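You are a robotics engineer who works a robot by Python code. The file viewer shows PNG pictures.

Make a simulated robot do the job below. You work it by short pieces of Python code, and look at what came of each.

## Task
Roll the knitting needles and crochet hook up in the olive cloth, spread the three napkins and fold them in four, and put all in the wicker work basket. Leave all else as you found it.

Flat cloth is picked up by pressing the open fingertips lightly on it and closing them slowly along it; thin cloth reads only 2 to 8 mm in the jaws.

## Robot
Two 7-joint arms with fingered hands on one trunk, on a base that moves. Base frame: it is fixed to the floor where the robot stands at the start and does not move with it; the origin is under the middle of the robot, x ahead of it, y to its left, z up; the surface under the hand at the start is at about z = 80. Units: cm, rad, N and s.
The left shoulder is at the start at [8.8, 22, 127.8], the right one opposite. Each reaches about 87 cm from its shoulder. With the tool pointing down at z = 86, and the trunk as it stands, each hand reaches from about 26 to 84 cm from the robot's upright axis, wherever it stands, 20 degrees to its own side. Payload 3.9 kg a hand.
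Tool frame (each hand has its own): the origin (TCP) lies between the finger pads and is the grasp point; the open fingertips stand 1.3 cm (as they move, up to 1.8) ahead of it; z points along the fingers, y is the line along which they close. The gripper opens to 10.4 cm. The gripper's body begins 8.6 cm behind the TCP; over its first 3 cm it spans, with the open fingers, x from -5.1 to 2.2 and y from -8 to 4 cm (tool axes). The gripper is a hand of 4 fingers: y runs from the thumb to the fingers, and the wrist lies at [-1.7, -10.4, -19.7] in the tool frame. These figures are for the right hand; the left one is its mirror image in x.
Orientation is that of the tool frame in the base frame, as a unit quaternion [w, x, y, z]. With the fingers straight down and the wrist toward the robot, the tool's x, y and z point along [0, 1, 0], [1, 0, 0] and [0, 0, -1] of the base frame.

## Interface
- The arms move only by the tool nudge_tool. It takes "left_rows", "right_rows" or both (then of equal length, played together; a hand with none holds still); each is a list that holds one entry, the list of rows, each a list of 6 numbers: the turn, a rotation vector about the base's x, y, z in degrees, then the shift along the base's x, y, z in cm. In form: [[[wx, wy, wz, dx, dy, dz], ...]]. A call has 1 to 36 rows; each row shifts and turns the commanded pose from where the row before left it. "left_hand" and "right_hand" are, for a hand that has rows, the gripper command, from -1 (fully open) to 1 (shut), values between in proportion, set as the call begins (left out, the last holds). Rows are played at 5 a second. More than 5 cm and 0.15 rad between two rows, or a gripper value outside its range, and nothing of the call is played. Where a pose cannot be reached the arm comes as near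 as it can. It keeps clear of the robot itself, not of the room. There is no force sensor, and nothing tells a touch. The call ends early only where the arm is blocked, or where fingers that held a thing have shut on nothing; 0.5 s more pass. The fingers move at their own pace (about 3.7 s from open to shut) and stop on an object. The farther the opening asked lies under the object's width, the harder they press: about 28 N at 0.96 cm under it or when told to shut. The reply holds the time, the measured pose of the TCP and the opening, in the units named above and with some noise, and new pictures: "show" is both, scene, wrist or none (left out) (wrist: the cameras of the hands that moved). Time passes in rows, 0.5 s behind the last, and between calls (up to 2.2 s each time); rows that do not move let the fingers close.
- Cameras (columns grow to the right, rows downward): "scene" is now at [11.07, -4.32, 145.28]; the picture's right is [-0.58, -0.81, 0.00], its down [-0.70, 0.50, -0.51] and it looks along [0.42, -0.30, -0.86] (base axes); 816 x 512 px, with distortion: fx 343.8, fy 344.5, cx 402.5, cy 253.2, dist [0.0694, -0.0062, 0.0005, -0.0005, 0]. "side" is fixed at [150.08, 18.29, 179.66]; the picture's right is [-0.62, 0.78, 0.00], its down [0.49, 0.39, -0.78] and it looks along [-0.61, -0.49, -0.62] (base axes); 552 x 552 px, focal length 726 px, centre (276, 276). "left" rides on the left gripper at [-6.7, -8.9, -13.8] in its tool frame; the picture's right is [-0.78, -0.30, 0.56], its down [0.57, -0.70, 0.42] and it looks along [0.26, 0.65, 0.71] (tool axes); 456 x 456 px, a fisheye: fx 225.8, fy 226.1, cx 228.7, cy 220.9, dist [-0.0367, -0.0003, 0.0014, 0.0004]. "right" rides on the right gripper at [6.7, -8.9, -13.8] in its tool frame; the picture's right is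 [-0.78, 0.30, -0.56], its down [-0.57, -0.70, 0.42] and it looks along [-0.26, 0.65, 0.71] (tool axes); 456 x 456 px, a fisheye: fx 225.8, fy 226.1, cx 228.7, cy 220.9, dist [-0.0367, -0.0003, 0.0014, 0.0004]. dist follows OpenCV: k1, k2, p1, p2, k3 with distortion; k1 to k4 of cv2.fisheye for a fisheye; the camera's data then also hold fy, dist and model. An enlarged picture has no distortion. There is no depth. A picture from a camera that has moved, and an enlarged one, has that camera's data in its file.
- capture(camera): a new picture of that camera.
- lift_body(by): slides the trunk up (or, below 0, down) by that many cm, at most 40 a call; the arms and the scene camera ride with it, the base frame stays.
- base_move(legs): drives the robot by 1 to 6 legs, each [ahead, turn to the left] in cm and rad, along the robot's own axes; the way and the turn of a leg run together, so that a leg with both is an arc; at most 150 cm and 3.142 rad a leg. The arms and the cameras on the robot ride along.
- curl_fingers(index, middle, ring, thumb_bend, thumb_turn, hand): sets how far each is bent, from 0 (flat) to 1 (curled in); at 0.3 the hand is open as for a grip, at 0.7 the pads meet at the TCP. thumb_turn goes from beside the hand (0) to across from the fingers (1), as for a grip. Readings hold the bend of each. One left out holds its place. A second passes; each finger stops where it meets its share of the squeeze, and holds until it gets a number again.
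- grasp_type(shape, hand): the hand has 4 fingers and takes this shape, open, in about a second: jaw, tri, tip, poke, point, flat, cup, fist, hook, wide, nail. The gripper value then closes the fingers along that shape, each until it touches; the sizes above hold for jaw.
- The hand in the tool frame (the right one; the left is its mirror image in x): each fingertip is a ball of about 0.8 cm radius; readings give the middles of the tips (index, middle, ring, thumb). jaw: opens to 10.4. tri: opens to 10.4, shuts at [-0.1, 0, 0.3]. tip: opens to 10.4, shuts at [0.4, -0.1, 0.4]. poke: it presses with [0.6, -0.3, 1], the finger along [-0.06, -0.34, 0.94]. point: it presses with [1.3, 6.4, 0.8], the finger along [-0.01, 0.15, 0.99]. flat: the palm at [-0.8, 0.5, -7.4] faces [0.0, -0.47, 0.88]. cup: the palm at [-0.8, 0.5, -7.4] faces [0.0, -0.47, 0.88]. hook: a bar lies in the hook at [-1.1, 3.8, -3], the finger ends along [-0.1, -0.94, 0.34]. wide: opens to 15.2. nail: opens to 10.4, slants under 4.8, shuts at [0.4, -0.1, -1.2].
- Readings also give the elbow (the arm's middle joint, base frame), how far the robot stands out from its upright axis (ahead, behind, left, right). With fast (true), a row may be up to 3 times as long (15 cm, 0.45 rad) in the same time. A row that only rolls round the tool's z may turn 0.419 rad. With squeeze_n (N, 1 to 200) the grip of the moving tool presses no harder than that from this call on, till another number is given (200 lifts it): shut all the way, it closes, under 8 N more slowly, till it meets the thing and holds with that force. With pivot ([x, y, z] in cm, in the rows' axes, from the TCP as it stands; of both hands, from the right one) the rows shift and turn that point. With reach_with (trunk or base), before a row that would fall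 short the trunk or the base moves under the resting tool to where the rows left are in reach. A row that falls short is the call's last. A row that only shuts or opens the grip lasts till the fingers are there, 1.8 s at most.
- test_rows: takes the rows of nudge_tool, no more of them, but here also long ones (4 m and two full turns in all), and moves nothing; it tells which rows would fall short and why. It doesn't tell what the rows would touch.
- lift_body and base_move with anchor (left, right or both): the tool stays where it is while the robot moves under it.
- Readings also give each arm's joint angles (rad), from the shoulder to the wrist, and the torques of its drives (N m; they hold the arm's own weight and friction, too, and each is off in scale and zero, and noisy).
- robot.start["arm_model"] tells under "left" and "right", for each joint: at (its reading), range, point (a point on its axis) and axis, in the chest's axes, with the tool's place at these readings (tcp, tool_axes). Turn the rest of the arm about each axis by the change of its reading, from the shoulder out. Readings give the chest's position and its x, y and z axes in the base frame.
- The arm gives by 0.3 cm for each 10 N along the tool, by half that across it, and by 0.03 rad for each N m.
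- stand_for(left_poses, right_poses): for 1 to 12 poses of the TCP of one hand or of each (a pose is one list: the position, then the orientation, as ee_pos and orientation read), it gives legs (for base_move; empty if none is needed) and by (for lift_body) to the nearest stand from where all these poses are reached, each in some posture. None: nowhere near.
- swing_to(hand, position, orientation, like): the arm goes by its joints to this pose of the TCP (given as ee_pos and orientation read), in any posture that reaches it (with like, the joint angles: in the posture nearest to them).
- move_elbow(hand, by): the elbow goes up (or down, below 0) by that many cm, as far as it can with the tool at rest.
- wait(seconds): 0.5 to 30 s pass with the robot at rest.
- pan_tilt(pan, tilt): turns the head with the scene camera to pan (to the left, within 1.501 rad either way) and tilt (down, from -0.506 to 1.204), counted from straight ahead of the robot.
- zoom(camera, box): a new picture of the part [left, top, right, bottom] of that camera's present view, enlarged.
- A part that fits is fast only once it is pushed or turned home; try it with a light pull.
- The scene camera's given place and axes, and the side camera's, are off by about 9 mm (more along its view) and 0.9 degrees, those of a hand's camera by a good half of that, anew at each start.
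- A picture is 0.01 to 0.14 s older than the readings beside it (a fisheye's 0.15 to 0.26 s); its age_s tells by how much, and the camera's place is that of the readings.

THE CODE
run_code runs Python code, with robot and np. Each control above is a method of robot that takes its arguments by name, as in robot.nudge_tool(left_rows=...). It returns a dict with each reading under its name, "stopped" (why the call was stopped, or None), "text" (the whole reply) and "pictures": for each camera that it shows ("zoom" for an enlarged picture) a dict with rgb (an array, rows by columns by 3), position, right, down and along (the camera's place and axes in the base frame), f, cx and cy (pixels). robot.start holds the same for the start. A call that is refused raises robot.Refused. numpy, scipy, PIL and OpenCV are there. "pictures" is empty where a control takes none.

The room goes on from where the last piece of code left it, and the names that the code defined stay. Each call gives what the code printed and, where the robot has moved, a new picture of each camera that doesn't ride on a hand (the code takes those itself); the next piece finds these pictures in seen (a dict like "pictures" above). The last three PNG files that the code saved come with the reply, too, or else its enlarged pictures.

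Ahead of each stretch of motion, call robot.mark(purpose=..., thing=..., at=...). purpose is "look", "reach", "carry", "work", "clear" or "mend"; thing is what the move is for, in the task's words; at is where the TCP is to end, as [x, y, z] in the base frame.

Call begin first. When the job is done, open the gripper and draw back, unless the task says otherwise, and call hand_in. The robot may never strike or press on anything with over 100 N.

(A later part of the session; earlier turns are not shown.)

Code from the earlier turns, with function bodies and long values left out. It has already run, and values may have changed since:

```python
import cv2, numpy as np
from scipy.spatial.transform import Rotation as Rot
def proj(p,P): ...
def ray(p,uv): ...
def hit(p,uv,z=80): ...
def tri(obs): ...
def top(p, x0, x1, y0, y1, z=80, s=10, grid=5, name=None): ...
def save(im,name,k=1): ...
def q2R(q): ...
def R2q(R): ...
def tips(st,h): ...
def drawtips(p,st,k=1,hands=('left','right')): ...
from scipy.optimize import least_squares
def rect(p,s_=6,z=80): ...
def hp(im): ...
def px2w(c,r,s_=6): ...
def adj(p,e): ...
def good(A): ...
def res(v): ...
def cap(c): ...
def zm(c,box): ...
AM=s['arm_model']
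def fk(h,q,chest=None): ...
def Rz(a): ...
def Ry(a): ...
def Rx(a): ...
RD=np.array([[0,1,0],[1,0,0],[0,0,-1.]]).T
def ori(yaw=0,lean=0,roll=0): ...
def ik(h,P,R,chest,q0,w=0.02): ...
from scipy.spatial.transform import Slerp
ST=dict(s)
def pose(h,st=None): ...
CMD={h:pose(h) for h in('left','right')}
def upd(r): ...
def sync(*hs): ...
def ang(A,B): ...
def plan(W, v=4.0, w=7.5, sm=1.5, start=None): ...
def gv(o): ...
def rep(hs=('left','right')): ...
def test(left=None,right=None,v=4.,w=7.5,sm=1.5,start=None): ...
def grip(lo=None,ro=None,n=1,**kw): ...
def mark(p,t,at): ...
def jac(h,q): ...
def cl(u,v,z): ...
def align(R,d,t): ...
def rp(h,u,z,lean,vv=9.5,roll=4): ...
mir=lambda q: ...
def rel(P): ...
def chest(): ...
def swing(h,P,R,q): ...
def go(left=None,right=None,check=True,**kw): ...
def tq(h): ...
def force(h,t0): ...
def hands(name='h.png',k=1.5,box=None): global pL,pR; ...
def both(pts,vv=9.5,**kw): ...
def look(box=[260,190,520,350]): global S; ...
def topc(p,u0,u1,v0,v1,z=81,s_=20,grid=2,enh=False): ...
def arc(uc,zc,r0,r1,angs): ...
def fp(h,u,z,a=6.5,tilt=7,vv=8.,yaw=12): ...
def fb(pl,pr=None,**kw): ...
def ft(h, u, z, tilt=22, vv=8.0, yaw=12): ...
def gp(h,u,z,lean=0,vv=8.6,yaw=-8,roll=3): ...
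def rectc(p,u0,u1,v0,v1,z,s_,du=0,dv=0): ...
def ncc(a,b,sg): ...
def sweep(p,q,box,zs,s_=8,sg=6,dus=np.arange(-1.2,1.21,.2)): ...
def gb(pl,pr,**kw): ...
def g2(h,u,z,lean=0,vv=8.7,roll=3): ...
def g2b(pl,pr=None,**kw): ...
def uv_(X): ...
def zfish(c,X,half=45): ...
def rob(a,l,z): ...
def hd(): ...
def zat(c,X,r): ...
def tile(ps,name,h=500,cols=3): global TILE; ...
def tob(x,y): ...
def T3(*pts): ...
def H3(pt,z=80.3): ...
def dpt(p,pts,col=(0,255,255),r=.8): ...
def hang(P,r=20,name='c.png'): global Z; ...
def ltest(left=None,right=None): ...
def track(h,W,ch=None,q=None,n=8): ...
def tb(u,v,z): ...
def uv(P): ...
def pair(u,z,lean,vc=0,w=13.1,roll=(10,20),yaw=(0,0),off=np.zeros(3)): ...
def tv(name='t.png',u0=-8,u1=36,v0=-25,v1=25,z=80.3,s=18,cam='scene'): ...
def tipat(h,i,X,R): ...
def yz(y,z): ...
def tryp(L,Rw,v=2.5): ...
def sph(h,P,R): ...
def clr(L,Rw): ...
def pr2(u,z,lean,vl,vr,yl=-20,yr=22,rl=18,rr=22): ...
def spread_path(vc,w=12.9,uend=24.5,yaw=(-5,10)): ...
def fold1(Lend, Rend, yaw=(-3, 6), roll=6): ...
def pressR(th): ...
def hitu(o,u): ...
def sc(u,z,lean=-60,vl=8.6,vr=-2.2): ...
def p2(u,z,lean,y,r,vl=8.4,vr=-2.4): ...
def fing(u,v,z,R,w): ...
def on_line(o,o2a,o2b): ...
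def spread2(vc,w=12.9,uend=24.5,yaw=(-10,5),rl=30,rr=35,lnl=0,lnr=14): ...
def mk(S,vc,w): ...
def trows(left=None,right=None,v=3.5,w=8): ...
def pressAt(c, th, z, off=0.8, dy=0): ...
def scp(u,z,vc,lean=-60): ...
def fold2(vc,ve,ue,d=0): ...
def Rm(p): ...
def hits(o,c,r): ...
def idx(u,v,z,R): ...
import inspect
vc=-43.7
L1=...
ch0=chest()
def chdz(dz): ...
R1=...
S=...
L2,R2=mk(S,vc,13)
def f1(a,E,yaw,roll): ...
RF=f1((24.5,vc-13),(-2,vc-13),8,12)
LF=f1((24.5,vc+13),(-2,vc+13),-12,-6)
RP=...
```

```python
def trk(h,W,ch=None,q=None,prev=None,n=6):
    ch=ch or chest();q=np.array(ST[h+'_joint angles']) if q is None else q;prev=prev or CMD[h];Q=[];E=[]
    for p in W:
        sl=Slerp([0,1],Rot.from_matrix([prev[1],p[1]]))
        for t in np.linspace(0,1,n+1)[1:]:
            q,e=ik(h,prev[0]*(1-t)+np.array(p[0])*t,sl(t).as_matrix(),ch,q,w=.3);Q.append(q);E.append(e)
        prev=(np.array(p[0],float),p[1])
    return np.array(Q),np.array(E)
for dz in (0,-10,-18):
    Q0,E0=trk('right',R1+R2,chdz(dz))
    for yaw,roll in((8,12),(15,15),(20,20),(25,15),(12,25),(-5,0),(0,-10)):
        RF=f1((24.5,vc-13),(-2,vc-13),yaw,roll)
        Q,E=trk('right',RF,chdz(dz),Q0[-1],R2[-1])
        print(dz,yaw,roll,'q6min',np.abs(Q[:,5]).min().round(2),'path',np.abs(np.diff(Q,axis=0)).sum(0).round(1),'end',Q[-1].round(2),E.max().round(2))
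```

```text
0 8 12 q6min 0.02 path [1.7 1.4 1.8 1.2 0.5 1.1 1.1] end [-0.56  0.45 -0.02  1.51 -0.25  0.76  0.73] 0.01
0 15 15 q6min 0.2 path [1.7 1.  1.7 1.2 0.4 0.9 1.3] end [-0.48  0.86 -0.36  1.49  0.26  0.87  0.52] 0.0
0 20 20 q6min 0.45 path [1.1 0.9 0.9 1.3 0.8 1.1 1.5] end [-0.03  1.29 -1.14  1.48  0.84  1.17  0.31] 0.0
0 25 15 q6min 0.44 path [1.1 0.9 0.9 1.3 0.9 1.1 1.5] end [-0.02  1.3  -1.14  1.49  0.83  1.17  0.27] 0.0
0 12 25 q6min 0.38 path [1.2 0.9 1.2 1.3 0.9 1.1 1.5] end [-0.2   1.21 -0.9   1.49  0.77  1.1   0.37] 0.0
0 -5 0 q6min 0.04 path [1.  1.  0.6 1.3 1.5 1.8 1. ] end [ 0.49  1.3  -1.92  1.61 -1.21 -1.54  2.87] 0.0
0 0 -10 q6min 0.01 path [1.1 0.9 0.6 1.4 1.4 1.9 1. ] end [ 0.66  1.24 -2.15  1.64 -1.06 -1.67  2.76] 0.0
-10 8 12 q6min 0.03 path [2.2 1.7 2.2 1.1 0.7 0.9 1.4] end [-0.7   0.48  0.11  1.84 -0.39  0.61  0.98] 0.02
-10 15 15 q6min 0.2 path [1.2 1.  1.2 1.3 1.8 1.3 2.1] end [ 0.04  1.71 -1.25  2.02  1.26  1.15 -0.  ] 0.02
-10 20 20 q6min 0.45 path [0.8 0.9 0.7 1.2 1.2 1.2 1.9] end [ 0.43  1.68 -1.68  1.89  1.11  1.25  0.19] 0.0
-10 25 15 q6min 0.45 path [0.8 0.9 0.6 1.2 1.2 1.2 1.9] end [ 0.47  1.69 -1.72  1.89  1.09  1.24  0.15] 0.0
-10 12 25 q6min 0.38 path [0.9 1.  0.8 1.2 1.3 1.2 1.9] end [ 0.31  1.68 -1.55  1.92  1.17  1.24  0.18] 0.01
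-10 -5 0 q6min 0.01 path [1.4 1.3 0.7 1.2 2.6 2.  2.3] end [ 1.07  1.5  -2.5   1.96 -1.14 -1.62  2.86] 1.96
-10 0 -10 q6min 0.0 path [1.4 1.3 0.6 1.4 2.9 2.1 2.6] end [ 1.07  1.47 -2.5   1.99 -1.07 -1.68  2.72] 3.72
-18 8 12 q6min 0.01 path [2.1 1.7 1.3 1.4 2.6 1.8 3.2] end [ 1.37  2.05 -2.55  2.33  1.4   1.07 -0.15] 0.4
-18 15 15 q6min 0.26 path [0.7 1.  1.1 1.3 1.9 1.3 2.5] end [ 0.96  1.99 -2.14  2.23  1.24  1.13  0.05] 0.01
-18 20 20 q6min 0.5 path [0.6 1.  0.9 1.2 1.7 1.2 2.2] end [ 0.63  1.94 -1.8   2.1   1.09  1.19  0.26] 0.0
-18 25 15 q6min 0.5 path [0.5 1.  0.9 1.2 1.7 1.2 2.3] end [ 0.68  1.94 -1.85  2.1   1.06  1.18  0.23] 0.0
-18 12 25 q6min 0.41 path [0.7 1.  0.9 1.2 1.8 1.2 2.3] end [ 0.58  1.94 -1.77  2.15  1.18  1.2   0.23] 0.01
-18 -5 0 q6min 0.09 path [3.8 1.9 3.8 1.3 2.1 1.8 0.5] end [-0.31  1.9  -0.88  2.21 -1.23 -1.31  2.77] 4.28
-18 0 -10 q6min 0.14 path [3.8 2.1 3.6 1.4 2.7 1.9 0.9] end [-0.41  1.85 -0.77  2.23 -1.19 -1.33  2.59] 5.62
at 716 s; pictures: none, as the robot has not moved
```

```python
def f1v(a,E,YR,s):
    Sx=[(.07,86.5,-5),(.24,90.3,-14),(.49,92,-24),(.73,90,-33),(.89,86.5,-40),(.95,84.2,-44),(1,82.7,-53)]
    a=np.array(a,float);E=np.array(E,float)
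    return [(tb(*(a+(E-a)*f),z),ori(-6.6+y,l,s*r)) for (f,z,l),(y,r) in zip(Sx,YR)]
YRr=[(16,18),(19,20),(19,20),(18,18),(13,14),(10,11),(8,9)];YRl=[(-13,6)]*4+[(-10,6),(-9,6),(-8,6)]
RF=f1v((24.5,vc-13),(-2,vc-13),YRr,1);LF=f1v((24.5,vc+13),(-2,vc+13),YRl,-1)
def show(h,W,q=None,prev=None,ch=None):
    Q,E=trk(h,W,ch,q,prev)
    for i in range(len(W)): print(Q[i*6+5].round(2),'q6min',np.abs(Q[i*6:i*6+6,5]).min().round(2),'e',E[i*6:i*6+6].max().round(2))
    return Q[-1]
qR=trk('right',R1+R2)[0][-1];qL=trk('left',L1+L2)[0][-1]
print('R fold1');qR=show('right',RF,qR,R2[-1])
print('L fold1');qL=show('left',LF,qL,L2[-1])
def pressL(c,th,z,off=.8):
    # mirror of pressAt: th from -91 to 7
    a=np.radians(th);return tb(c[0]-off*np.sin(a),c[1]+off*np.cos(a),z),ori(-6.6+th,-1.3,-3)
LP=[(tb(-6.5,vc+13,84),LF[-1][1]),(tb(-3,vc+8,92),ori(-40,-25,-8)),pressL((3.5,vc),-91,88)]+[pressL((u,vc+dv),th,81) for u,dv,th in((3.5,0,-91),(9,0,-80),(12.6,0,-58),(13.6,0,-35),(13.2,2,-14),(12.1,4,7))]
print('L turn');qL=show('left',LP,qL,LF[-1])
v2=-39.5
A=[pr2(-5.2,90,-50,v2+5.4,v2-5.4,yl=-14,yr=16,rl=10,rr=10),scp(-5.2,79.6,v2),scp(-.6,81.35,v2)]+fold2(v2,v2,10.6,1.5)+[p2(13,85.2,50,0,20,v2+9,v2-9)]
print('L fold2');show('left',[a[0] for a in A],qL,LP[-1])
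print('R fold2');show('right',[a[1] for a in A],qR,RF[-1])
```

```text
R fold1
[ 1.03  1.14 -1.84  0.99  0.18  0.51  1.79] q6min 0.42 e 0.0
[ 0.83  1.38 -1.56  1.33  0.27  0.47  1.51] q6min 0.47 e 0.0
[ 0.38  1.56 -1.15  1.69  0.62  0.44  1.  ] q6min 0.43 e 0.0
[-0.02  1.6  -0.89  1.87  1.    0.57  0.44] q6min 0.44 e 0.0
[-0.24  1.52 -0.8   1.93  1.26  0.71  0.02] q6min 0.58 e 0.0
[-0.3   1.41 -0.8   1.91  1.32  0.8  -0.16] q6min 0.72 e 0.0
[-0.31  1.26 -0.84  1.79  1.21  0.99 -0.21] q6min 0.83 e 0.0
L fold1
[ 1.05  0.24 -1.39  1.12  0.44 -0.8   1.3 ] q6min 0.63 e 0.0
[ 0.95  0.39 -1.37  1.47  0.11 -0.94  1.49] q6min 0.82 e 0.0
[ 0.81  0.46 -1.42  1.71 -0.25 -1.07  1.65] q6min 0.96 e 0.0
[ 0.68  0.47 -1.54  1.76 -0.61 -1.16  1.82] q6min 1.09 e 0.0
[ 0.59  0.4  -1.65  1.64 -0.87 -1.28  1.98] q6min 1.18 e 0.0
[ 0.55  0.35 -1.7   1.52 -0.99 -1.34  2.08] q6min 1.29 e 0.0
[ 0.52  0.28 -1.77  1.34 -1.15 -1.44  2.22] q6min 1.35 e 0.0
L turn
[ 0.47  0.29 -1.81  1.44 -1.18 -1.52  2.15] q6min 1.45 e 0.0
[ 0.84  0.54 -1.66  1.97 -0.39 -0.98  1.7 ] q6min 0.98 e 0.0
[ 1.73 -0.   -2.32  1.1   0.42  0.4   1.5 ] q6min 0.09 e 0.01
[ 1.52 -0.13 -2.41  0.84  0.45  0.45  1.45] q6min 0.41 e 0.0
[ 1.43 -0.21 -2.55  0.55  0.49  0.51  1.64] q6min 0.45 e 0.01
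[ 1.47 -0.2  -2.55  0.62  0.45  0.24  2.  ] q6min 0.24 e 0.01
[ 1.5  -0.2  -2.55  0.6  -0.21  0.14  2.98] q6min 0.14 e 1.43
[ 1.7  -0.26 -2.51  1.03  1.07 -0.44  2.19] q6min 0.0 e 2.84
[ 1.72 -0.29 -2.43  1.08  1.26 -0.72  2.32] q6min 0.49 e 0.0
L fold2
[ 1.67 -0.23 -2.51  1.84  0.13 -1.89  2.98] q6min 0.83 e 0.01
[ 0.96 -0.12 -2.55  1.16 -0.48 -1.81  2.71] q6min 1.81 e 0.0
[ 1.05 -0.07 -2.5   1.18 -0.46 -1.74  2.73] q6min 1.74 e 0.0
[ 1.25  0.1  -2.35  1.63 -0.38 -1.65  2.66] q6min 1.65 e 0.0
[ 1.41  0.38 -2.04  2.17 -0.02 -1.47  2.51] q6min 1.47 e 0.0
[ 1.46  0.54 -1.83  2.13  0.43 -1.14  2.37] q6min 1.14 e 0.0
[ 1.48  0.53 -1.72  1.86  1.01 -0.87  2.04] q6min 0.87 e 0.0
[ 1.37  0.34 -1.59  1.33  1.56 -0.91  1.46] q6min 0.84 e 0.0
[ 1.27 -0.15 -1.3   0.38  1.69 -1.23  0.89] q6min 0.95 e 0.29
[ 1.25 -0.05 -1.22  0.46  1.6  -1.26  0.86] q6min 1.25 e 0.22
R fold2
[-0.43  1.46 -0.76  2.27  1.37  0.85 -0.49] q6min 0.85 e 0.0
[-0.22  1.04 -1.03  1.7   0.98  1.09 -0.28] q6min 0.87 e 0.0
[-0.16  1.05 -0.99  1.73  1.04  1.   -0.27] q6min 1.0 e 0.0
[-0.31  1.32 -0.79  2.14  1.43  0.7  -0.47] q6min 0.7 e 0.0
[-1.13  1.64  0.44  2.47  2.84  0.25 -1.15] q6min 0.25 e 0.38
[-0.66  2.51  0.12  2.37  2.84  0.27 -0.17] q6min 0.27 e 2.24
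[-1.08  2.46  0.53  2.06  1.88 -0.25  0.9 ] q6min 0.02 e 0.99
[-1.13  2.55  0.6   1.92  2.12 -0.38  0.8 ] q6min 0.31 e 7.05
[-1.13  2.55  0.58  1.94  2.1  -0.42  0.87] q6min 0.39 e 13.26
[-1.13  2.55  0.57  1.85  2.17 -0.44  0.75] q6min 0.43 e 13.23
at 716 s; pictures: none, as the robot has not moved
```

```python
L1=[(tb(0,-29,125),ori(-145,-4,21)),(tb(0,-22,124),ori(-103,0,3)),(tb(1,-14,121.5),ori(-58,5,-13)),(tb(2.5,-7.5,117),ori(-16.6,10,-28))]
R1=[(tb(-.5,-44,104.5),ori(31,2,87)),(tb(-.5,-42,109),ori(22,6,72)),(tb(.5,-38,113.5),ori(11,10,54)),(tb(2.5,-33.5,117),ori(0,14,36))]
print([round(float(np.linalg.norm(a[0]-b[0])),1) for a,b in zip(L1,R1)],clr(L1,R1))
show('left',L1);show('right',R1)
print(trows(L1,R1,v=2.5,w=8))
print([ (k,ST[k]) for k in ST if 'stand' in k or 'out' in k or 'base' in k])
```

```text
[25.4, 25.0, 25.3, 26.0] [26.2, 24.4, 24.6, 26.3]
[ 1.25  0.54 -0.53  1.88  1.92 -1.56 -0.95] q6min 1.56 e 0.0
[ 1.21  0.79 -0.55  2.08  1.8  -1.51 -0.19] q6min 1.5 e 0.0
[ 1.02  1.09 -0.48  2.25  1.72 -1.44  0.51] q6min 1.44 e 0.0
[ 0.61  1.39 -0.3   2.42  1.55 -1.2   1.14] q6min 1.2 e 0.0
[ 1.14  1.46 -2.04  1.58  0.34  1.39  2.16] q6min 1.39 e 0.0
[ 1.3   1.75 -2.01  1.9   0.16  1.01  2.31] q6min 1.01 e 0.0
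[ 1.48  1.93 -1.88  2.13 -0.3   0.67  2.84] q6min 0.67 e 0.0
[ 2.25  1.7  -2.55  2.07 -0.37  0.55  2.98] q6min 0.55 e 5.13
every row is in reach

[('stands out', [61.0, 24.0, 29.0, 53.0]), ("left joints allow a turn about the tool's z of", [1.571, -4.189]), ('right hand out of reach, approached as far as the arm can', 'row 6 (row 6: joint 4 at its end (1 is at the shoulder); short by 1.6 cm and 0.0 rad)'), ("right joints allow a turn about the tool's z of", [1.047, -0.524])]
at 716 s; pictures: scene, side
```

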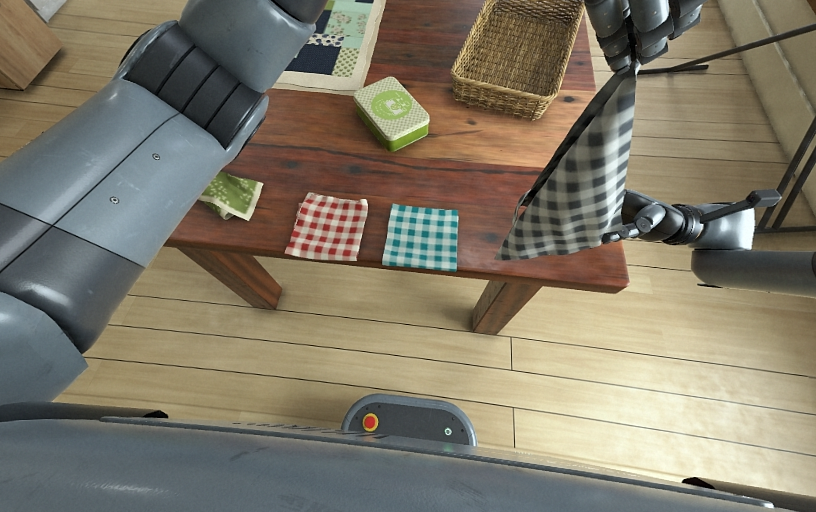

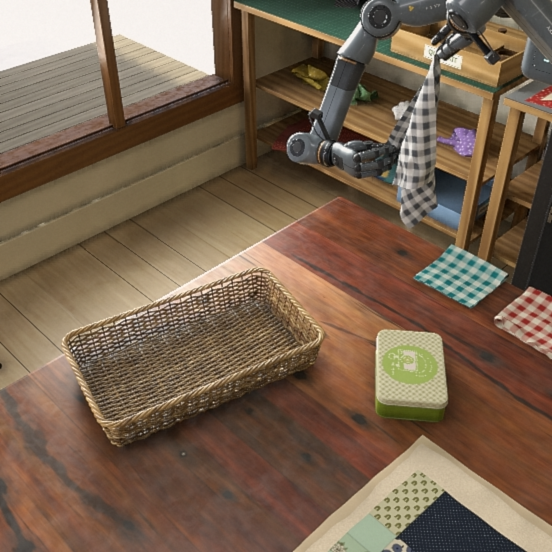

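```python
L1=[(tb(0.5,-29,125),ori(-145,-4,21)),(tb(1.5,-22,123.5),ori(-103,0,3)),(tb(3,-14,120.5),ori(-58,5,-13)),(tb(5,-7.5,115),ori(-18,10,-30))]
R1=[(tb(0,-44,104.5),ori(33,2,87)),(tb(1,-42,108.5),ori(26,6,73)),(tb(3,-38,112.5),ori(18,11,58)),(tb(5,-33.5,115),ori(10,17,44))]
show('left',L1);show('right',R1)
t=trows(L1,R1,v=2.5,w=8);print(t)
if 'every row' in t:
    mark('work','grey napkin: hold it up by two corners',R1[-1][0])
    go(L1,R1,v=2.5,w=8,post=3)
    tile([cap('scene'),cap('left'),cap('right'),zat('side',tb(5,-20,102),26)],'a.png',560,2)
```

```text
[ 1.25  0.53 -0.53  1.86  1.92 -1.56 -0.96] q6min 1.56 e 0.0
[ 1.21  0.78 -0.57  2.04  1.79 -1.51 -0.23] q6min 1.5 e 0.0
[ 1.03  1.06 -0.52  2.19  1.68 -1.44  0.46] q6min 1.44 e 0.0
[ 0.62  1.32 -0.38  2.33  1.51 -1.18  1.07] q6min 1.18 e 0.0
[ 1.15  1.42 -2.04  1.53  0.33  1.43  2.18] q6min 1.43 e 0.0
[ 1.32  1.65 -2.02  1.79  0.17  1.1   2.32] q6min 1.1 e 0.0
[ 1.53  1.75 -1.98  1.95 -0.16  0.8   2.71] q6min 0.8 e 0.0
[ 2.23  1.56 -2.55  1.96 -0.26  0.65  2.98] q6min 0.65 e 0.96
right hand would fall short: row 24 (row 24: joint 3, 7 at its end (1 is at the shoulder); short by 0.4 cm and 0.035 rad; another posture of the arm reaches the last pose; with reach_with the robot looks for a place from which the rows are in reach)
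at 716 s; pictures: scene, side
```

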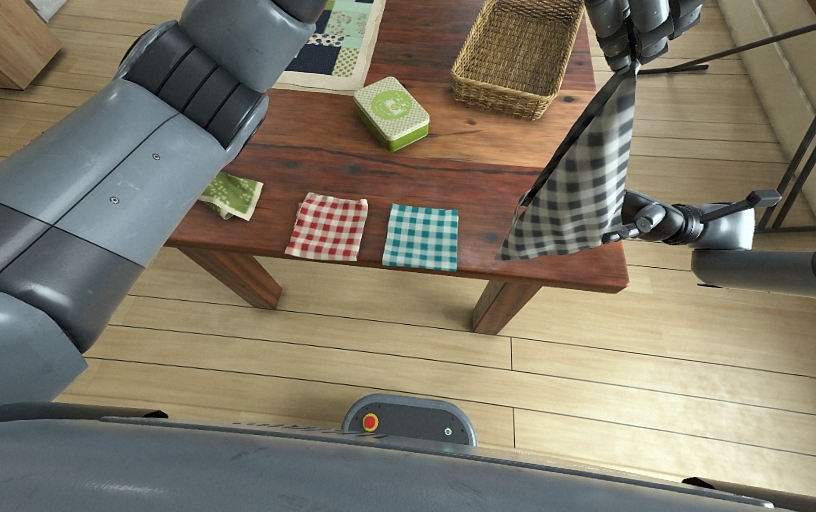

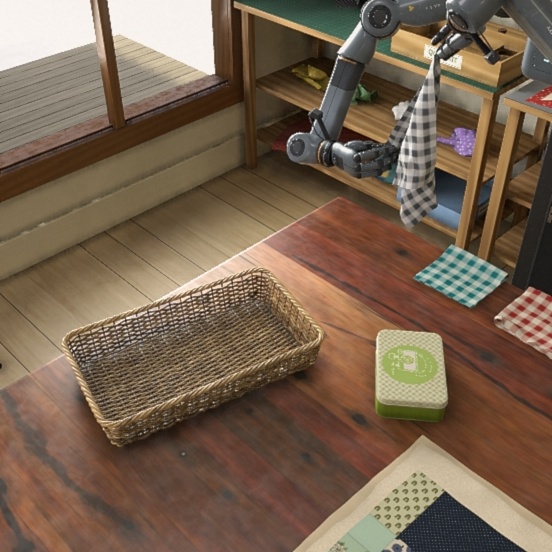

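```python
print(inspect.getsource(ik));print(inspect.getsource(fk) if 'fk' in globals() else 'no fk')
print(robot.start['arm_model']['right']['at'])
for seed in ([1.1,.63,-1.42,2.24,.5,-1.,1.8],[1.1,1.3,-1.7,2.24,.5,-.6,1.8],[.6,1.3,-.4,2.3,1.5,-1.2,1.1],[1.4,1.5,-1.9,2.3,.5,-.3,2]):
    for o in((-1.6,14,35),(-10,10,25),(-16,10,20)):
        q,e=ik('right',tb(5,-33.5,115),ori(*o),chest(),np.array(seed),w=.3);print(o,q.round(2),round(e,2))
```

```text
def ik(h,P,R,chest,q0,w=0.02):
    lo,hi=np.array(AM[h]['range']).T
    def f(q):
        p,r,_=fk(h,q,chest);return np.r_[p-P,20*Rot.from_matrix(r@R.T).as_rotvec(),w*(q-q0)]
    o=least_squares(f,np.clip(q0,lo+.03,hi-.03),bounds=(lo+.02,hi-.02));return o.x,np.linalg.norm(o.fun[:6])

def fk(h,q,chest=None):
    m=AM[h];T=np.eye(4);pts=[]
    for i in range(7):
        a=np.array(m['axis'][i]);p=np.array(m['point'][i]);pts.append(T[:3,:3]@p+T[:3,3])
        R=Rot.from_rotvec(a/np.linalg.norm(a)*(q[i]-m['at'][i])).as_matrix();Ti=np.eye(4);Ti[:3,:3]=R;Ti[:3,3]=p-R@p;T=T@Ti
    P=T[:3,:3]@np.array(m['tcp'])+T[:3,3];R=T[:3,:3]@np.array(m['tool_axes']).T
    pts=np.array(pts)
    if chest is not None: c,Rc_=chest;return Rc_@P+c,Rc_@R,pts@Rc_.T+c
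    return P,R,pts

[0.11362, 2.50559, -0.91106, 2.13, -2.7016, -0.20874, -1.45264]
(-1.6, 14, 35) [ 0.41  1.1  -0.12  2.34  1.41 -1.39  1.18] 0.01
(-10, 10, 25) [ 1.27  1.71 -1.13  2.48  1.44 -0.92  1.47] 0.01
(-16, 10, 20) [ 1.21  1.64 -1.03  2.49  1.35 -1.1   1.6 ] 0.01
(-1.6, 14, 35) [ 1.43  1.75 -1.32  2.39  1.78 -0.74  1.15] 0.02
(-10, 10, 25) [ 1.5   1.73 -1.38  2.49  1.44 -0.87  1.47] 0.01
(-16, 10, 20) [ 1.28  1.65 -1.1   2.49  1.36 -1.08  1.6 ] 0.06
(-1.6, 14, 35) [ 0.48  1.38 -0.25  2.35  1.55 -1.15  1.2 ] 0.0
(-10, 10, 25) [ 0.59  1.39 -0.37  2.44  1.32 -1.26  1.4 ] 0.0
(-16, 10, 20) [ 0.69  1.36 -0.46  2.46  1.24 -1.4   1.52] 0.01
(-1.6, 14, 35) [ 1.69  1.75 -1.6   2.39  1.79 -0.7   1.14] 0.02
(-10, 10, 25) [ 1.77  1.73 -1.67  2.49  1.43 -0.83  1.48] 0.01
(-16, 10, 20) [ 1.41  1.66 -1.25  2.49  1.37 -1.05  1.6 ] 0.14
at 716 s; pictures: none, as the robot has not moved
```

```python
def yl(R):
    a=Rot.from_matrix(R@RD.T).as_euler('ZYX',degrees=True);return a.round(0)
q0=np.array(ST['right_joint angles']);q1,e=ik('right',tb(5,-33.5,114.5),ori(-3,12,32),chest(),np.array([1.3,1.6,-1.4,2.3,1.5,-.8,1.3]),w=.3);print(q1,e)
Rp=[]
for t in np.linspace(0,1,9):
    P_,R_,pts=fk('right',q0+(q1-q0)*t,chest());print(round(t,2),uv(P_).round(1),yl(R_),'elb',uv(pts[3]).round(0));Rp.append((P_,R_))
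```

```text
[ 1.39  1.75 -1.3   2.43  1.65 -0.75  1.23] 0.002184695858184557
0.0 [ -0.2 -45.4  98.5] [ 39.  -0. 100.] elb [-17. -64. 120.]
0.12 [  6.8 -42.3 100.6] [23. -6. 92.] elb [-17. -65. 122.]
0.25 [ 13.3 -40.4 103.7] [ 9. -9. 85.] elb [-18. -66. 125.]
0.38 [ 18.3 -39.3 107.2] [ -2. -10.  80.] elb [-19. -66. 127.]
0.5 [ 21.  -38.2 110.2] [-9. -8. 74.] elb [-20. -67. 129.]
0.62 [ 20.9 -36.8 112.6] [-12.  -5.  66.] elb [-22. -68. 131.]
0.75 [ 18.  -35.1 114.1] [-11.  -0.  56.] elb [-23. -68. 133.]
0.88 [ 12.6 -33.7 114.7] [-8.  5. 45.] elb [-25. -69. 135.]
1.0 [  5.  -33.5 114.5] [-3. 12. 32.] elb [-27. -69. 136.]
at 716 s; pictures: none, as the robot has not moved
```

```python
def posik(h,P,q):
    def f(x):
        qq=np.r_[x,q[4:]];return np.r_[fk(h,qq,chest())[0]-P,2*(x-q[:4])]
    lo,hi=np.array(AM[h]['range']).T
    o=least_squares(f,q[:4],bounds=(lo[:4]+.04,hi[:4]-.04));return np.r_[o.x,q[4:]]
ts=np.linspace(0,1,9)[1:]
Pr=[(2,-44,102),(4.5,-42.6,105),(7,-41.2,107.7),(9,-39.6,110),(10,-38,112),(10,-36.4,113.4),(8.5,-34.8,114.3),(6,-33.5,114.5)]
Pl=[(1.5,-32,125),(3,-28.5,125),(4.5,-24.5,124.6),(6,-20.5,123.6),(7.5,-16.5,122),(8,-13,120),(7.5,-10,117.5),(6,-7.5,114.5)]
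R1=[];L1=[]
for t,pr,pl in zip(ts,Pr,Pl):
    q=posik('right',tb(*pr),q0+(q1-q0)*t);P_,R_,pts=fk('right',q,chest())
    if t==1:R_=ori(-3,12,32)
    R1.append((tb(*pr),R_));L1.append((tb(*pl),ori(-183+165*t,-8+18*t,38-67*t)))
    print(q.round(2),yl(R_),np.linalg.norm(P_-tb(*pr)).round(1),np.linalg.norm(tb(*pr)-tb(*pl)).round(1))
print(clr(L1,R1))
show('right',R1);show('left',L1)
print(trows(L1,R1,v=2.5,w=7.5))
```

```text
[ 0.99  1.33 -1.99  1.49  0.6   1.45  2.06] [21. -3. 97.] 0.1 25.9
[ 1.01  1.52 -1.92  1.79  0.75  1.14  1.94] [ 7. -2. 93.] 0.1 24.5
[ 1.05  1.66 -1.83  2.02  0.9   0.82  1.82] [-3. -1. 86.] 0.1 23.9
[ 1.11  1.76 -1.73  2.18  1.05  0.51  1.7 ] [-9.  0. 77.] 0.1 23.6
[ 1.18  1.81 -1.63  2.3   1.2   0.19  1.59] [-11.   1.  66.] 0.1 23.8
[ 1.25  1.83 -1.51  2.36  1.35 -0.12  1.47] [-11.   3.  55.] 0.1 24.4
[ 1.33  1.8  -1.4   2.4   1.5  -0.43  1.35] [-8.  6. 44.] 0.0 25.0
[ 1.39  1.72 -1.3   2.39  1.65 -0.75  1.23] [-3. 12. 32.] 0.0 26.0
[27.8, 26.1, 24.7, 23.6, 23.3, 23.8, 24.9, 25.5]
[ 0.98  1.33 -1.98  1.5   0.6   1.45  2.06] q6min 1.45 e 0.0
[ 1.02  1.52 -1.93  1.79  0.76  1.14  1.93] q6min 1.14 e 0.0
[ 1.08  1.66 -1.87  2.02  0.91  0.83  1.81] q6min 0.83 e 0.0
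[ 1.16  1.76 -1.8   2.19  1.06  0.52  1.7 ] q6min 0.52 e 0.0
[ 1.25  1.82 -1.7   2.3   1.21  0.2   1.58] q6min 0.2 e 0.0
[ 1.55  1.83 -1.85  2.36  1.28 -0.09  1.52] q6min 0.03 e 0.05
[ 1.68  1.8  -1.79  2.4   1.49 -0.39  1.36] q6min 0.14 e 0.01
[ 1.79  1.72 -1.73  2.39  1.67 -0.69  1.21] q6min 0.45 e 0.0
[ 1.27  0.41 -0.51  1.67  1.98 -1.63 -1.32] q6min 1.63 e 0.0
[ 1.26  0.54 -0.54  1.8   1.88 -1.56 -0.97] q6min 1.56 e 0.0
[ 1.26  0.66 -0.56  1.88  1.8  -1.54 -0.63] q6min 1.54 e 0.0
[ 1.24  0.77 -0.58  1.91  1.74 -1.53 -0.31] q6min 1.53 e 0.0
[ 1.18  0.87 -0.59  1.93  1.7  -1.52 -0.01] q6min 1.52 e 0.0
[ 1.08  0.99 -0.57  2.    1.65 -1.47  0.32] q6min 1.47 e 0.0
[ 0.91  1.13 -0.52  2.12  1.59 -1.36  0.67] q6min 1.36 e 0.0
[ 0.65  1.29 -0.42  2.3   1.48 -1.19  1.06] q6min 1.19 e 0.0
every row is in reach
at 716 s; pictures: scene, side
```

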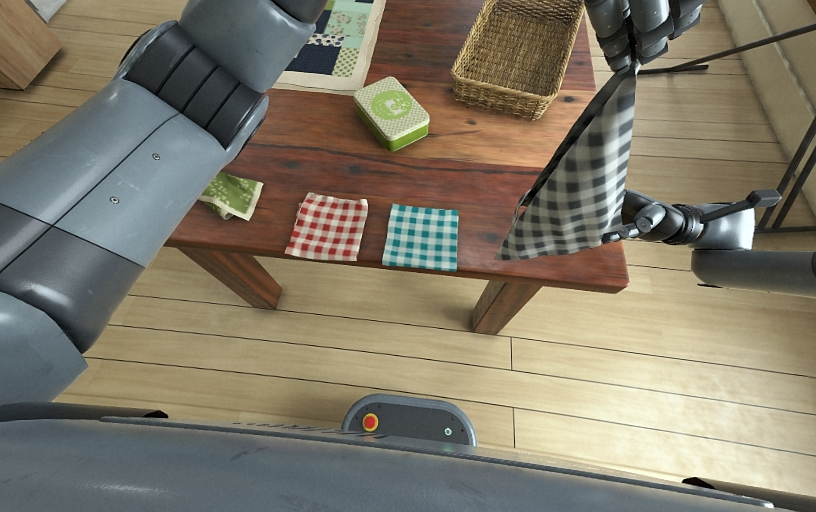

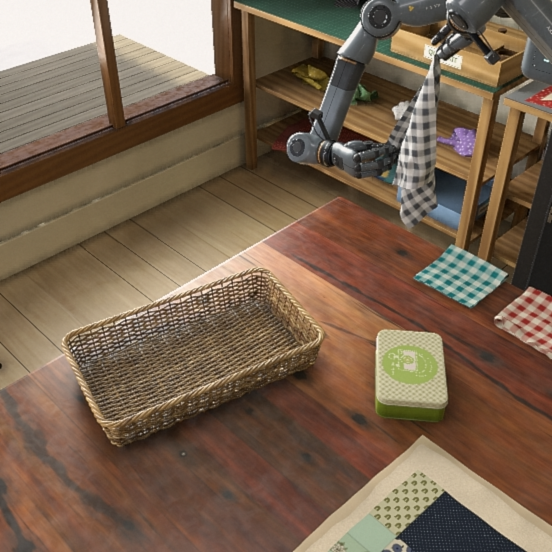

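```python
mark('work','grey napkin: hold it up by two corners',R1[-1][0])
go(L1,R1,v=2.5,w=7.5,post=3)
tile([cap('scene'),cap('left'),zat('side',tb(5,-20,102),26),cap('right')],'a.png',560,2)
```

```text
left [ 30.45 -16.13 114.39] err [ 0.05  0.01 -0.11] 0.3 gap 0.0 lowtip 112.2 q [ 0.66  1.3  -0.43  2.29  1.49 -1.18  1.05] elb [  5.2   22.9  122.99]
right [ 27.37 -42.03 114.49] err [-0.04 -0.06 -0.01] 0.4 gap 0.0 lowtip 112.11 q [ 1.87  1.72 -1.82  2.39  1.69 -0.67  1.2 ] elb [ -9.18 -72.41 138.89]
at 723 s; pictures: scene, side, a.png
```

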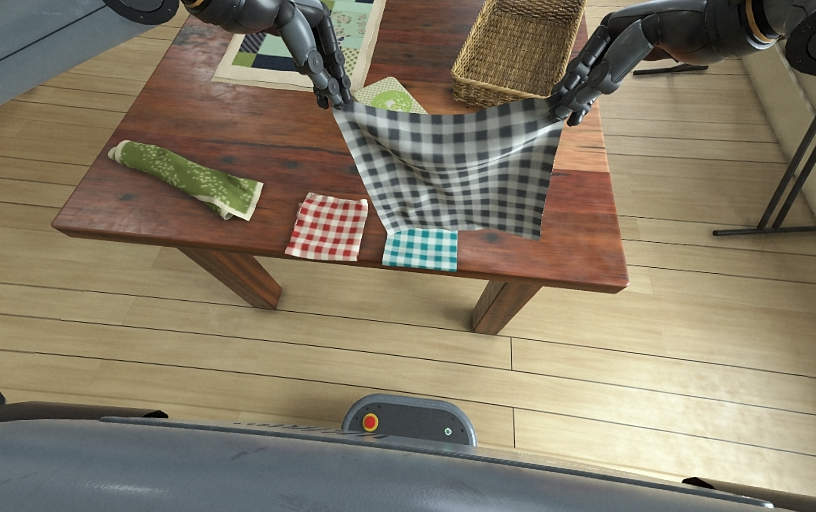

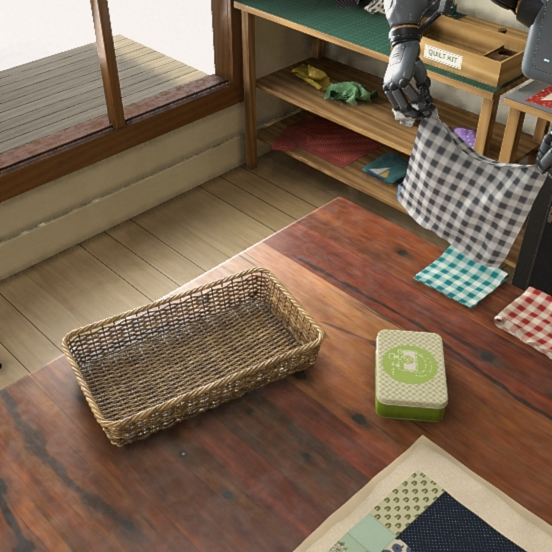

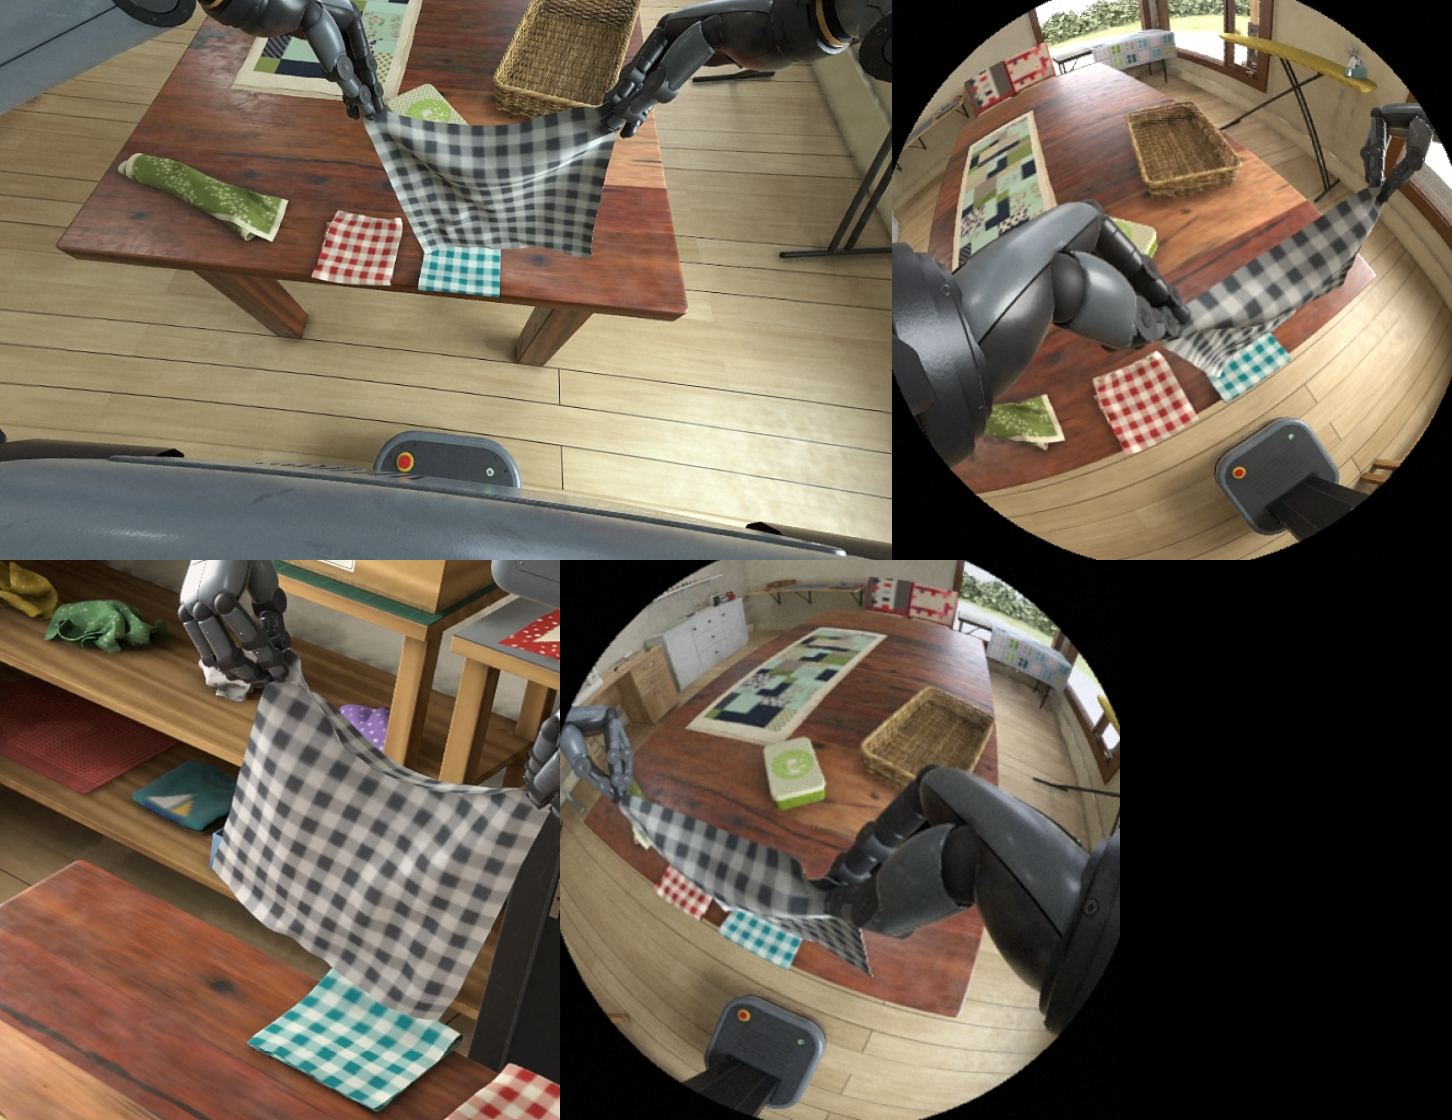

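```python
ps=[zat('scene',tb(5,-20,102),15),zat('side',tb(5,-20,100),21)]
tile(ps,'a.png',640,2)
p=cap('scene')
for n,px in(('foot near end',(713,233)),('foot2 end',(633,73)),('foot2 other',(708,67)),('wall',(790,180)),('wall',(745,70)),('leg R',(472,332)),('leg R',(497,334)),('leg L',(278,309))):
    print(n,uv(hit(p,px,0)).round(0))
print(ST['stands out'])
```

```text
foot near end [  68. -150.    0.]
foot2 end [ 177. -134.    0.]
foot2 other [ 184. -176.    0.]
wall [ 101. -191.    0.]
wall [ 182. -194.    0.]
leg R [  9. -43.   0.]
leg R [  9. -53.   0.]
leg L [10. 41.  0.]
[56.0, 24.0, 56.0, 56.0]
at 723 s; pictures: a.png
```

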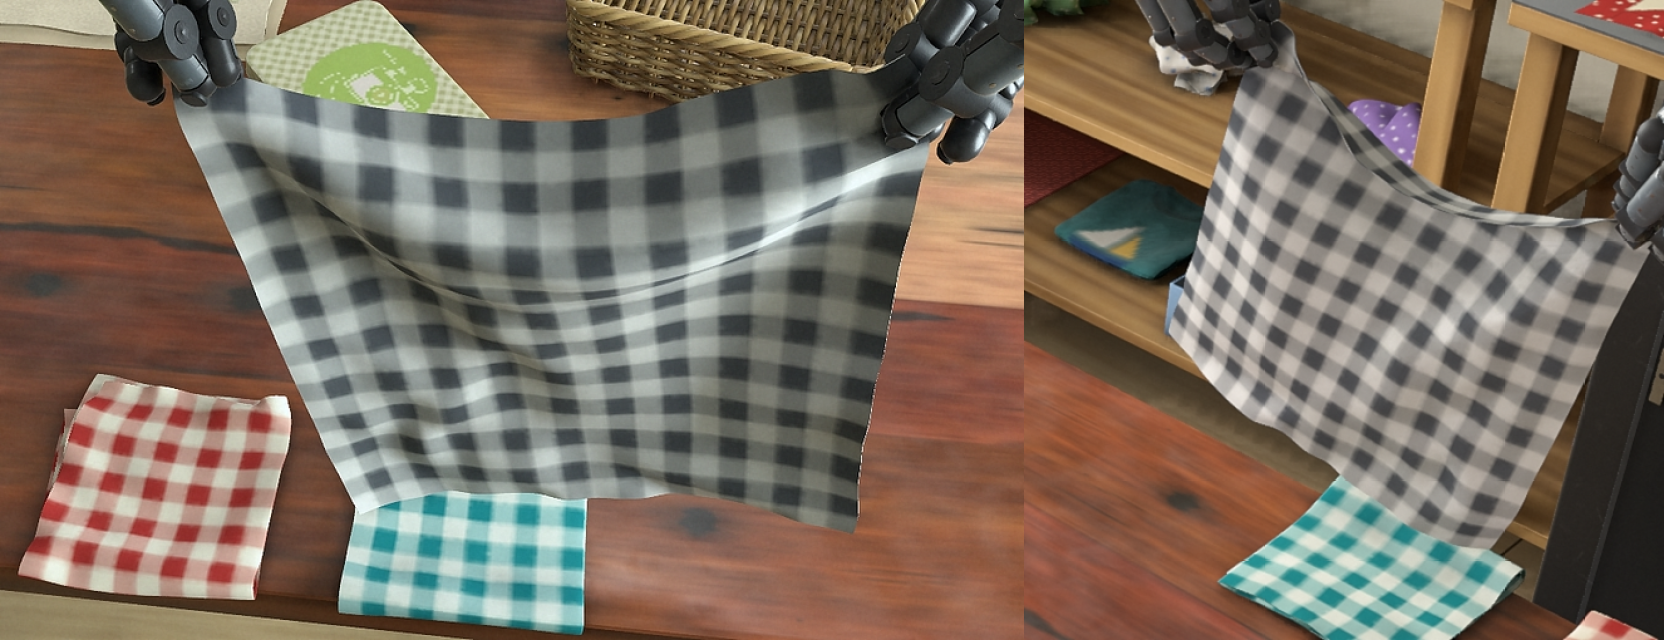

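```python
for n,a,b in(('BL',(357,513),(1494,549)),('BR',(857,531),(1168,335))):
    X,e=T3(a,b);print(n,uv(X).round(1),e)
for px in((250,80),(400,113),(540,120),(680,105),(835,72)):
    print(hitu(tob(*px),6.5).round(1))
qs=[dpt(zat('scene',pose(h)[0],5),tips(ST,h)) for h in('left','right')]+[dpt(zat(h,pose(h)[0],5),tips(ST,h)) for h in('left','right')]
tile(qs,'b.png',480,2)
```

```text
BL [  3.3 -12.   85.3] [0.04, 0.04]
BR [  2.8 -39.7  89.1] [0.09, 0.09]
[  6.5  -8.6 113. ]
[  6.5 -14.5 111.9]
[  6.5 -20.  112. ]
[  6.5 -25.2 113.2]
[  6.5 -30.4 115.1]
at 723 s; pictures: b.png
```

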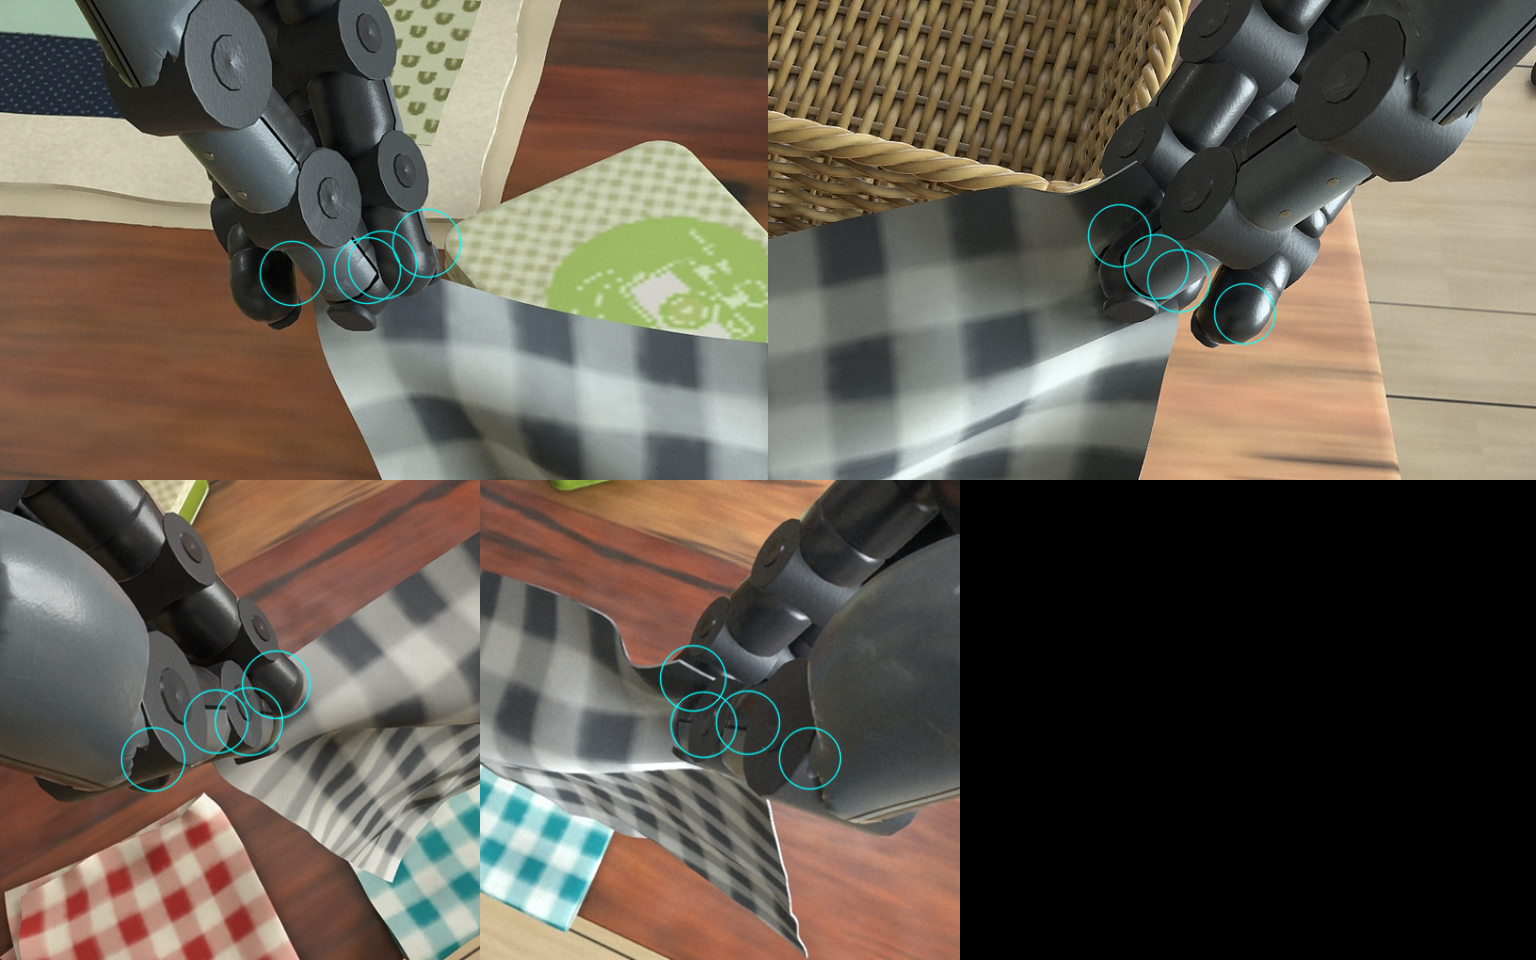

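```python
p=cap('side')
A=hit(p,(250,168),0);print('leg foot',uv(A).round(0),A.round(0))
def hz(p,px,A):
    d=ray(p,px);t=np.dot((A-p['position'])[:2],d[:2])/np.dot(d[:2],d[:2]);return p['position']+t*d
print('top',hz(p,(240,5),A).round(0))
zt=hz(p,(240,5),A)[2]
for px in((300,27),(400,62),(500,97),(505,95),(550,110)): print(px,uv(hit(p,px,zt)).round(0))
B=hit(p,(470,82),zt);print('box',uv(B).round(0),hz(p,(470,50),B).round(0))
print(ST['base'] if 'base' in ST else [k for k in ST])
save(cap('side')['rgb'],'a.png',1.8)
```

```text
leg foot [ -87. -187.    0.] [ -82. -184.    0.]
top [ -81. -186.   78.]
(300, 27) [ -84. -153.   78.]
(400, 62) [ -84. -104.   78.]
(500, 97) [-84. -64.  78.]
(505, 95) [-86. -63.  78.]
(550, 110) [-86. -48.  78.]
box [-87. -77.  78.] [-69. -76.  89.]
['stopped', 'text', 'time_s', 'left_ee_pos', 'left_orientation', 'left_finger_gap', 'left_shape', 'left_bend', 'left_fingertips', 'left_joint angles', 'left_joint torques', 'left_elbow', 'right_ee_pos', 'right_orientation', 'right_finger_gap', 'right_shape', 'right_bend', 'right_fingertips', 'right_joint angles', 'right_joint torques', 'right_elbow', 'trunk travel left (down, up)', 'robot x, y, heading', 'stands out', 'chest position', 'chest axes', 'head pan, tilt', 'pictures', 'arm_model', "left joints allow a turn about the tool's z of", 'stopped in row 7 (left hand)', 'right hand out of reach, approached as far as the arm can', "right joints allow a turn about the tool's z of"]
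at 723 s; pictures: a.png
```

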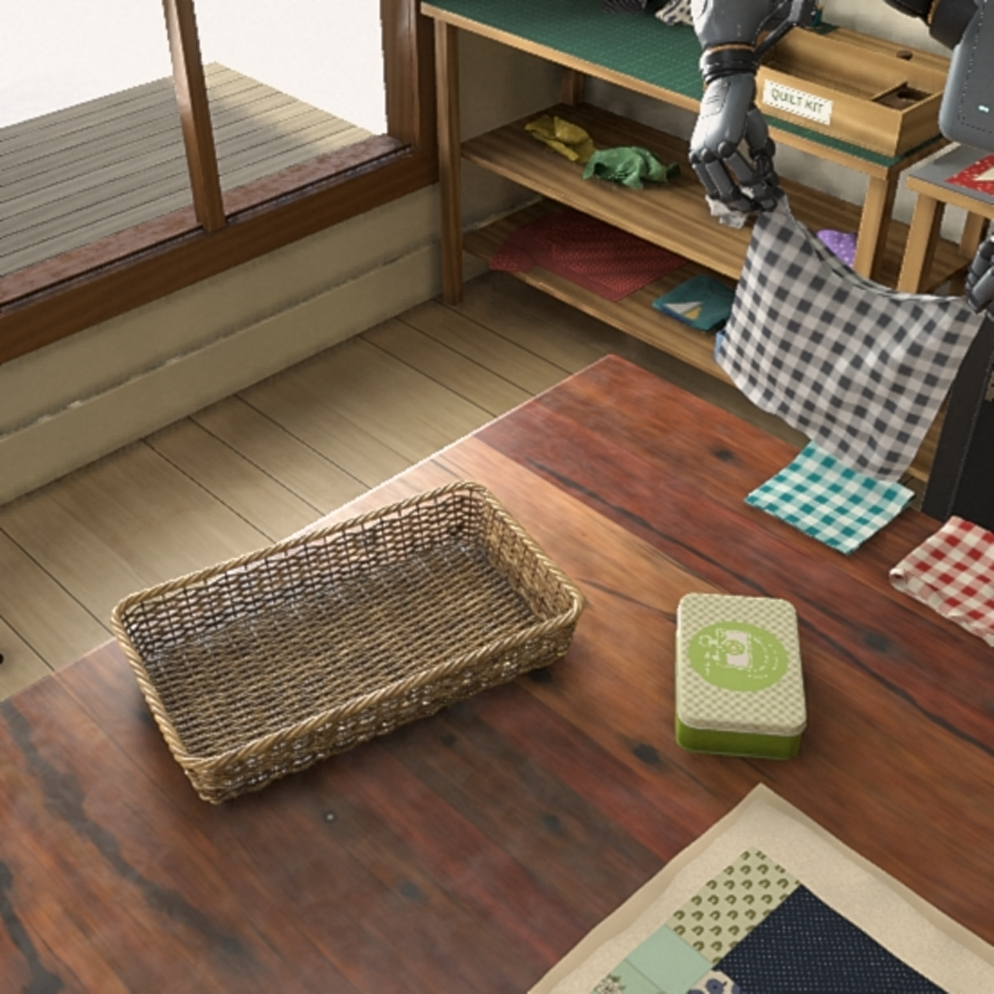

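```python
mark('carry','grey napkin to the free part of the table',tb(6,-55.5,114.5))
r=upd(robot.base_move(legs=[[0,-1.52],[22,0],[0,1.505]]));print(r['stopped'],ST['robot x, y, heading'])
sync('left','right');rep()
b=ST['robot x, y, heading'];print(uv(np.array([b[0],b[1],0])),uv(pose('left')[0]),uv(pose('right')[0]))
```

```text
None [-21.73, -44.64, -0.145]
left [ 28.93 -40.3  114.43] err [0. 0. 0.] 0.0 gap 0.0 lowtip 112.24 q [ 0.66  1.3  -0.43  2.29  1.49 -1.18  1.05] elb [  5.5   -0.09 123.  ]
right [ 24.58 -66.08 114.44] err [0. 0. 0.] 0.0 gap 0.0 lowtip 112.06 q [ 1.87  1.72 -1.82  2.39  1.68 -0.67  1.2 ] elb [-13.51 -94.6  138.79]
[-42.51 -41.8    0.  ] [  7.32 -31.67 114.43] [  5.96 -57.78 114.44]
at 732 s; pictures: scene, side
```

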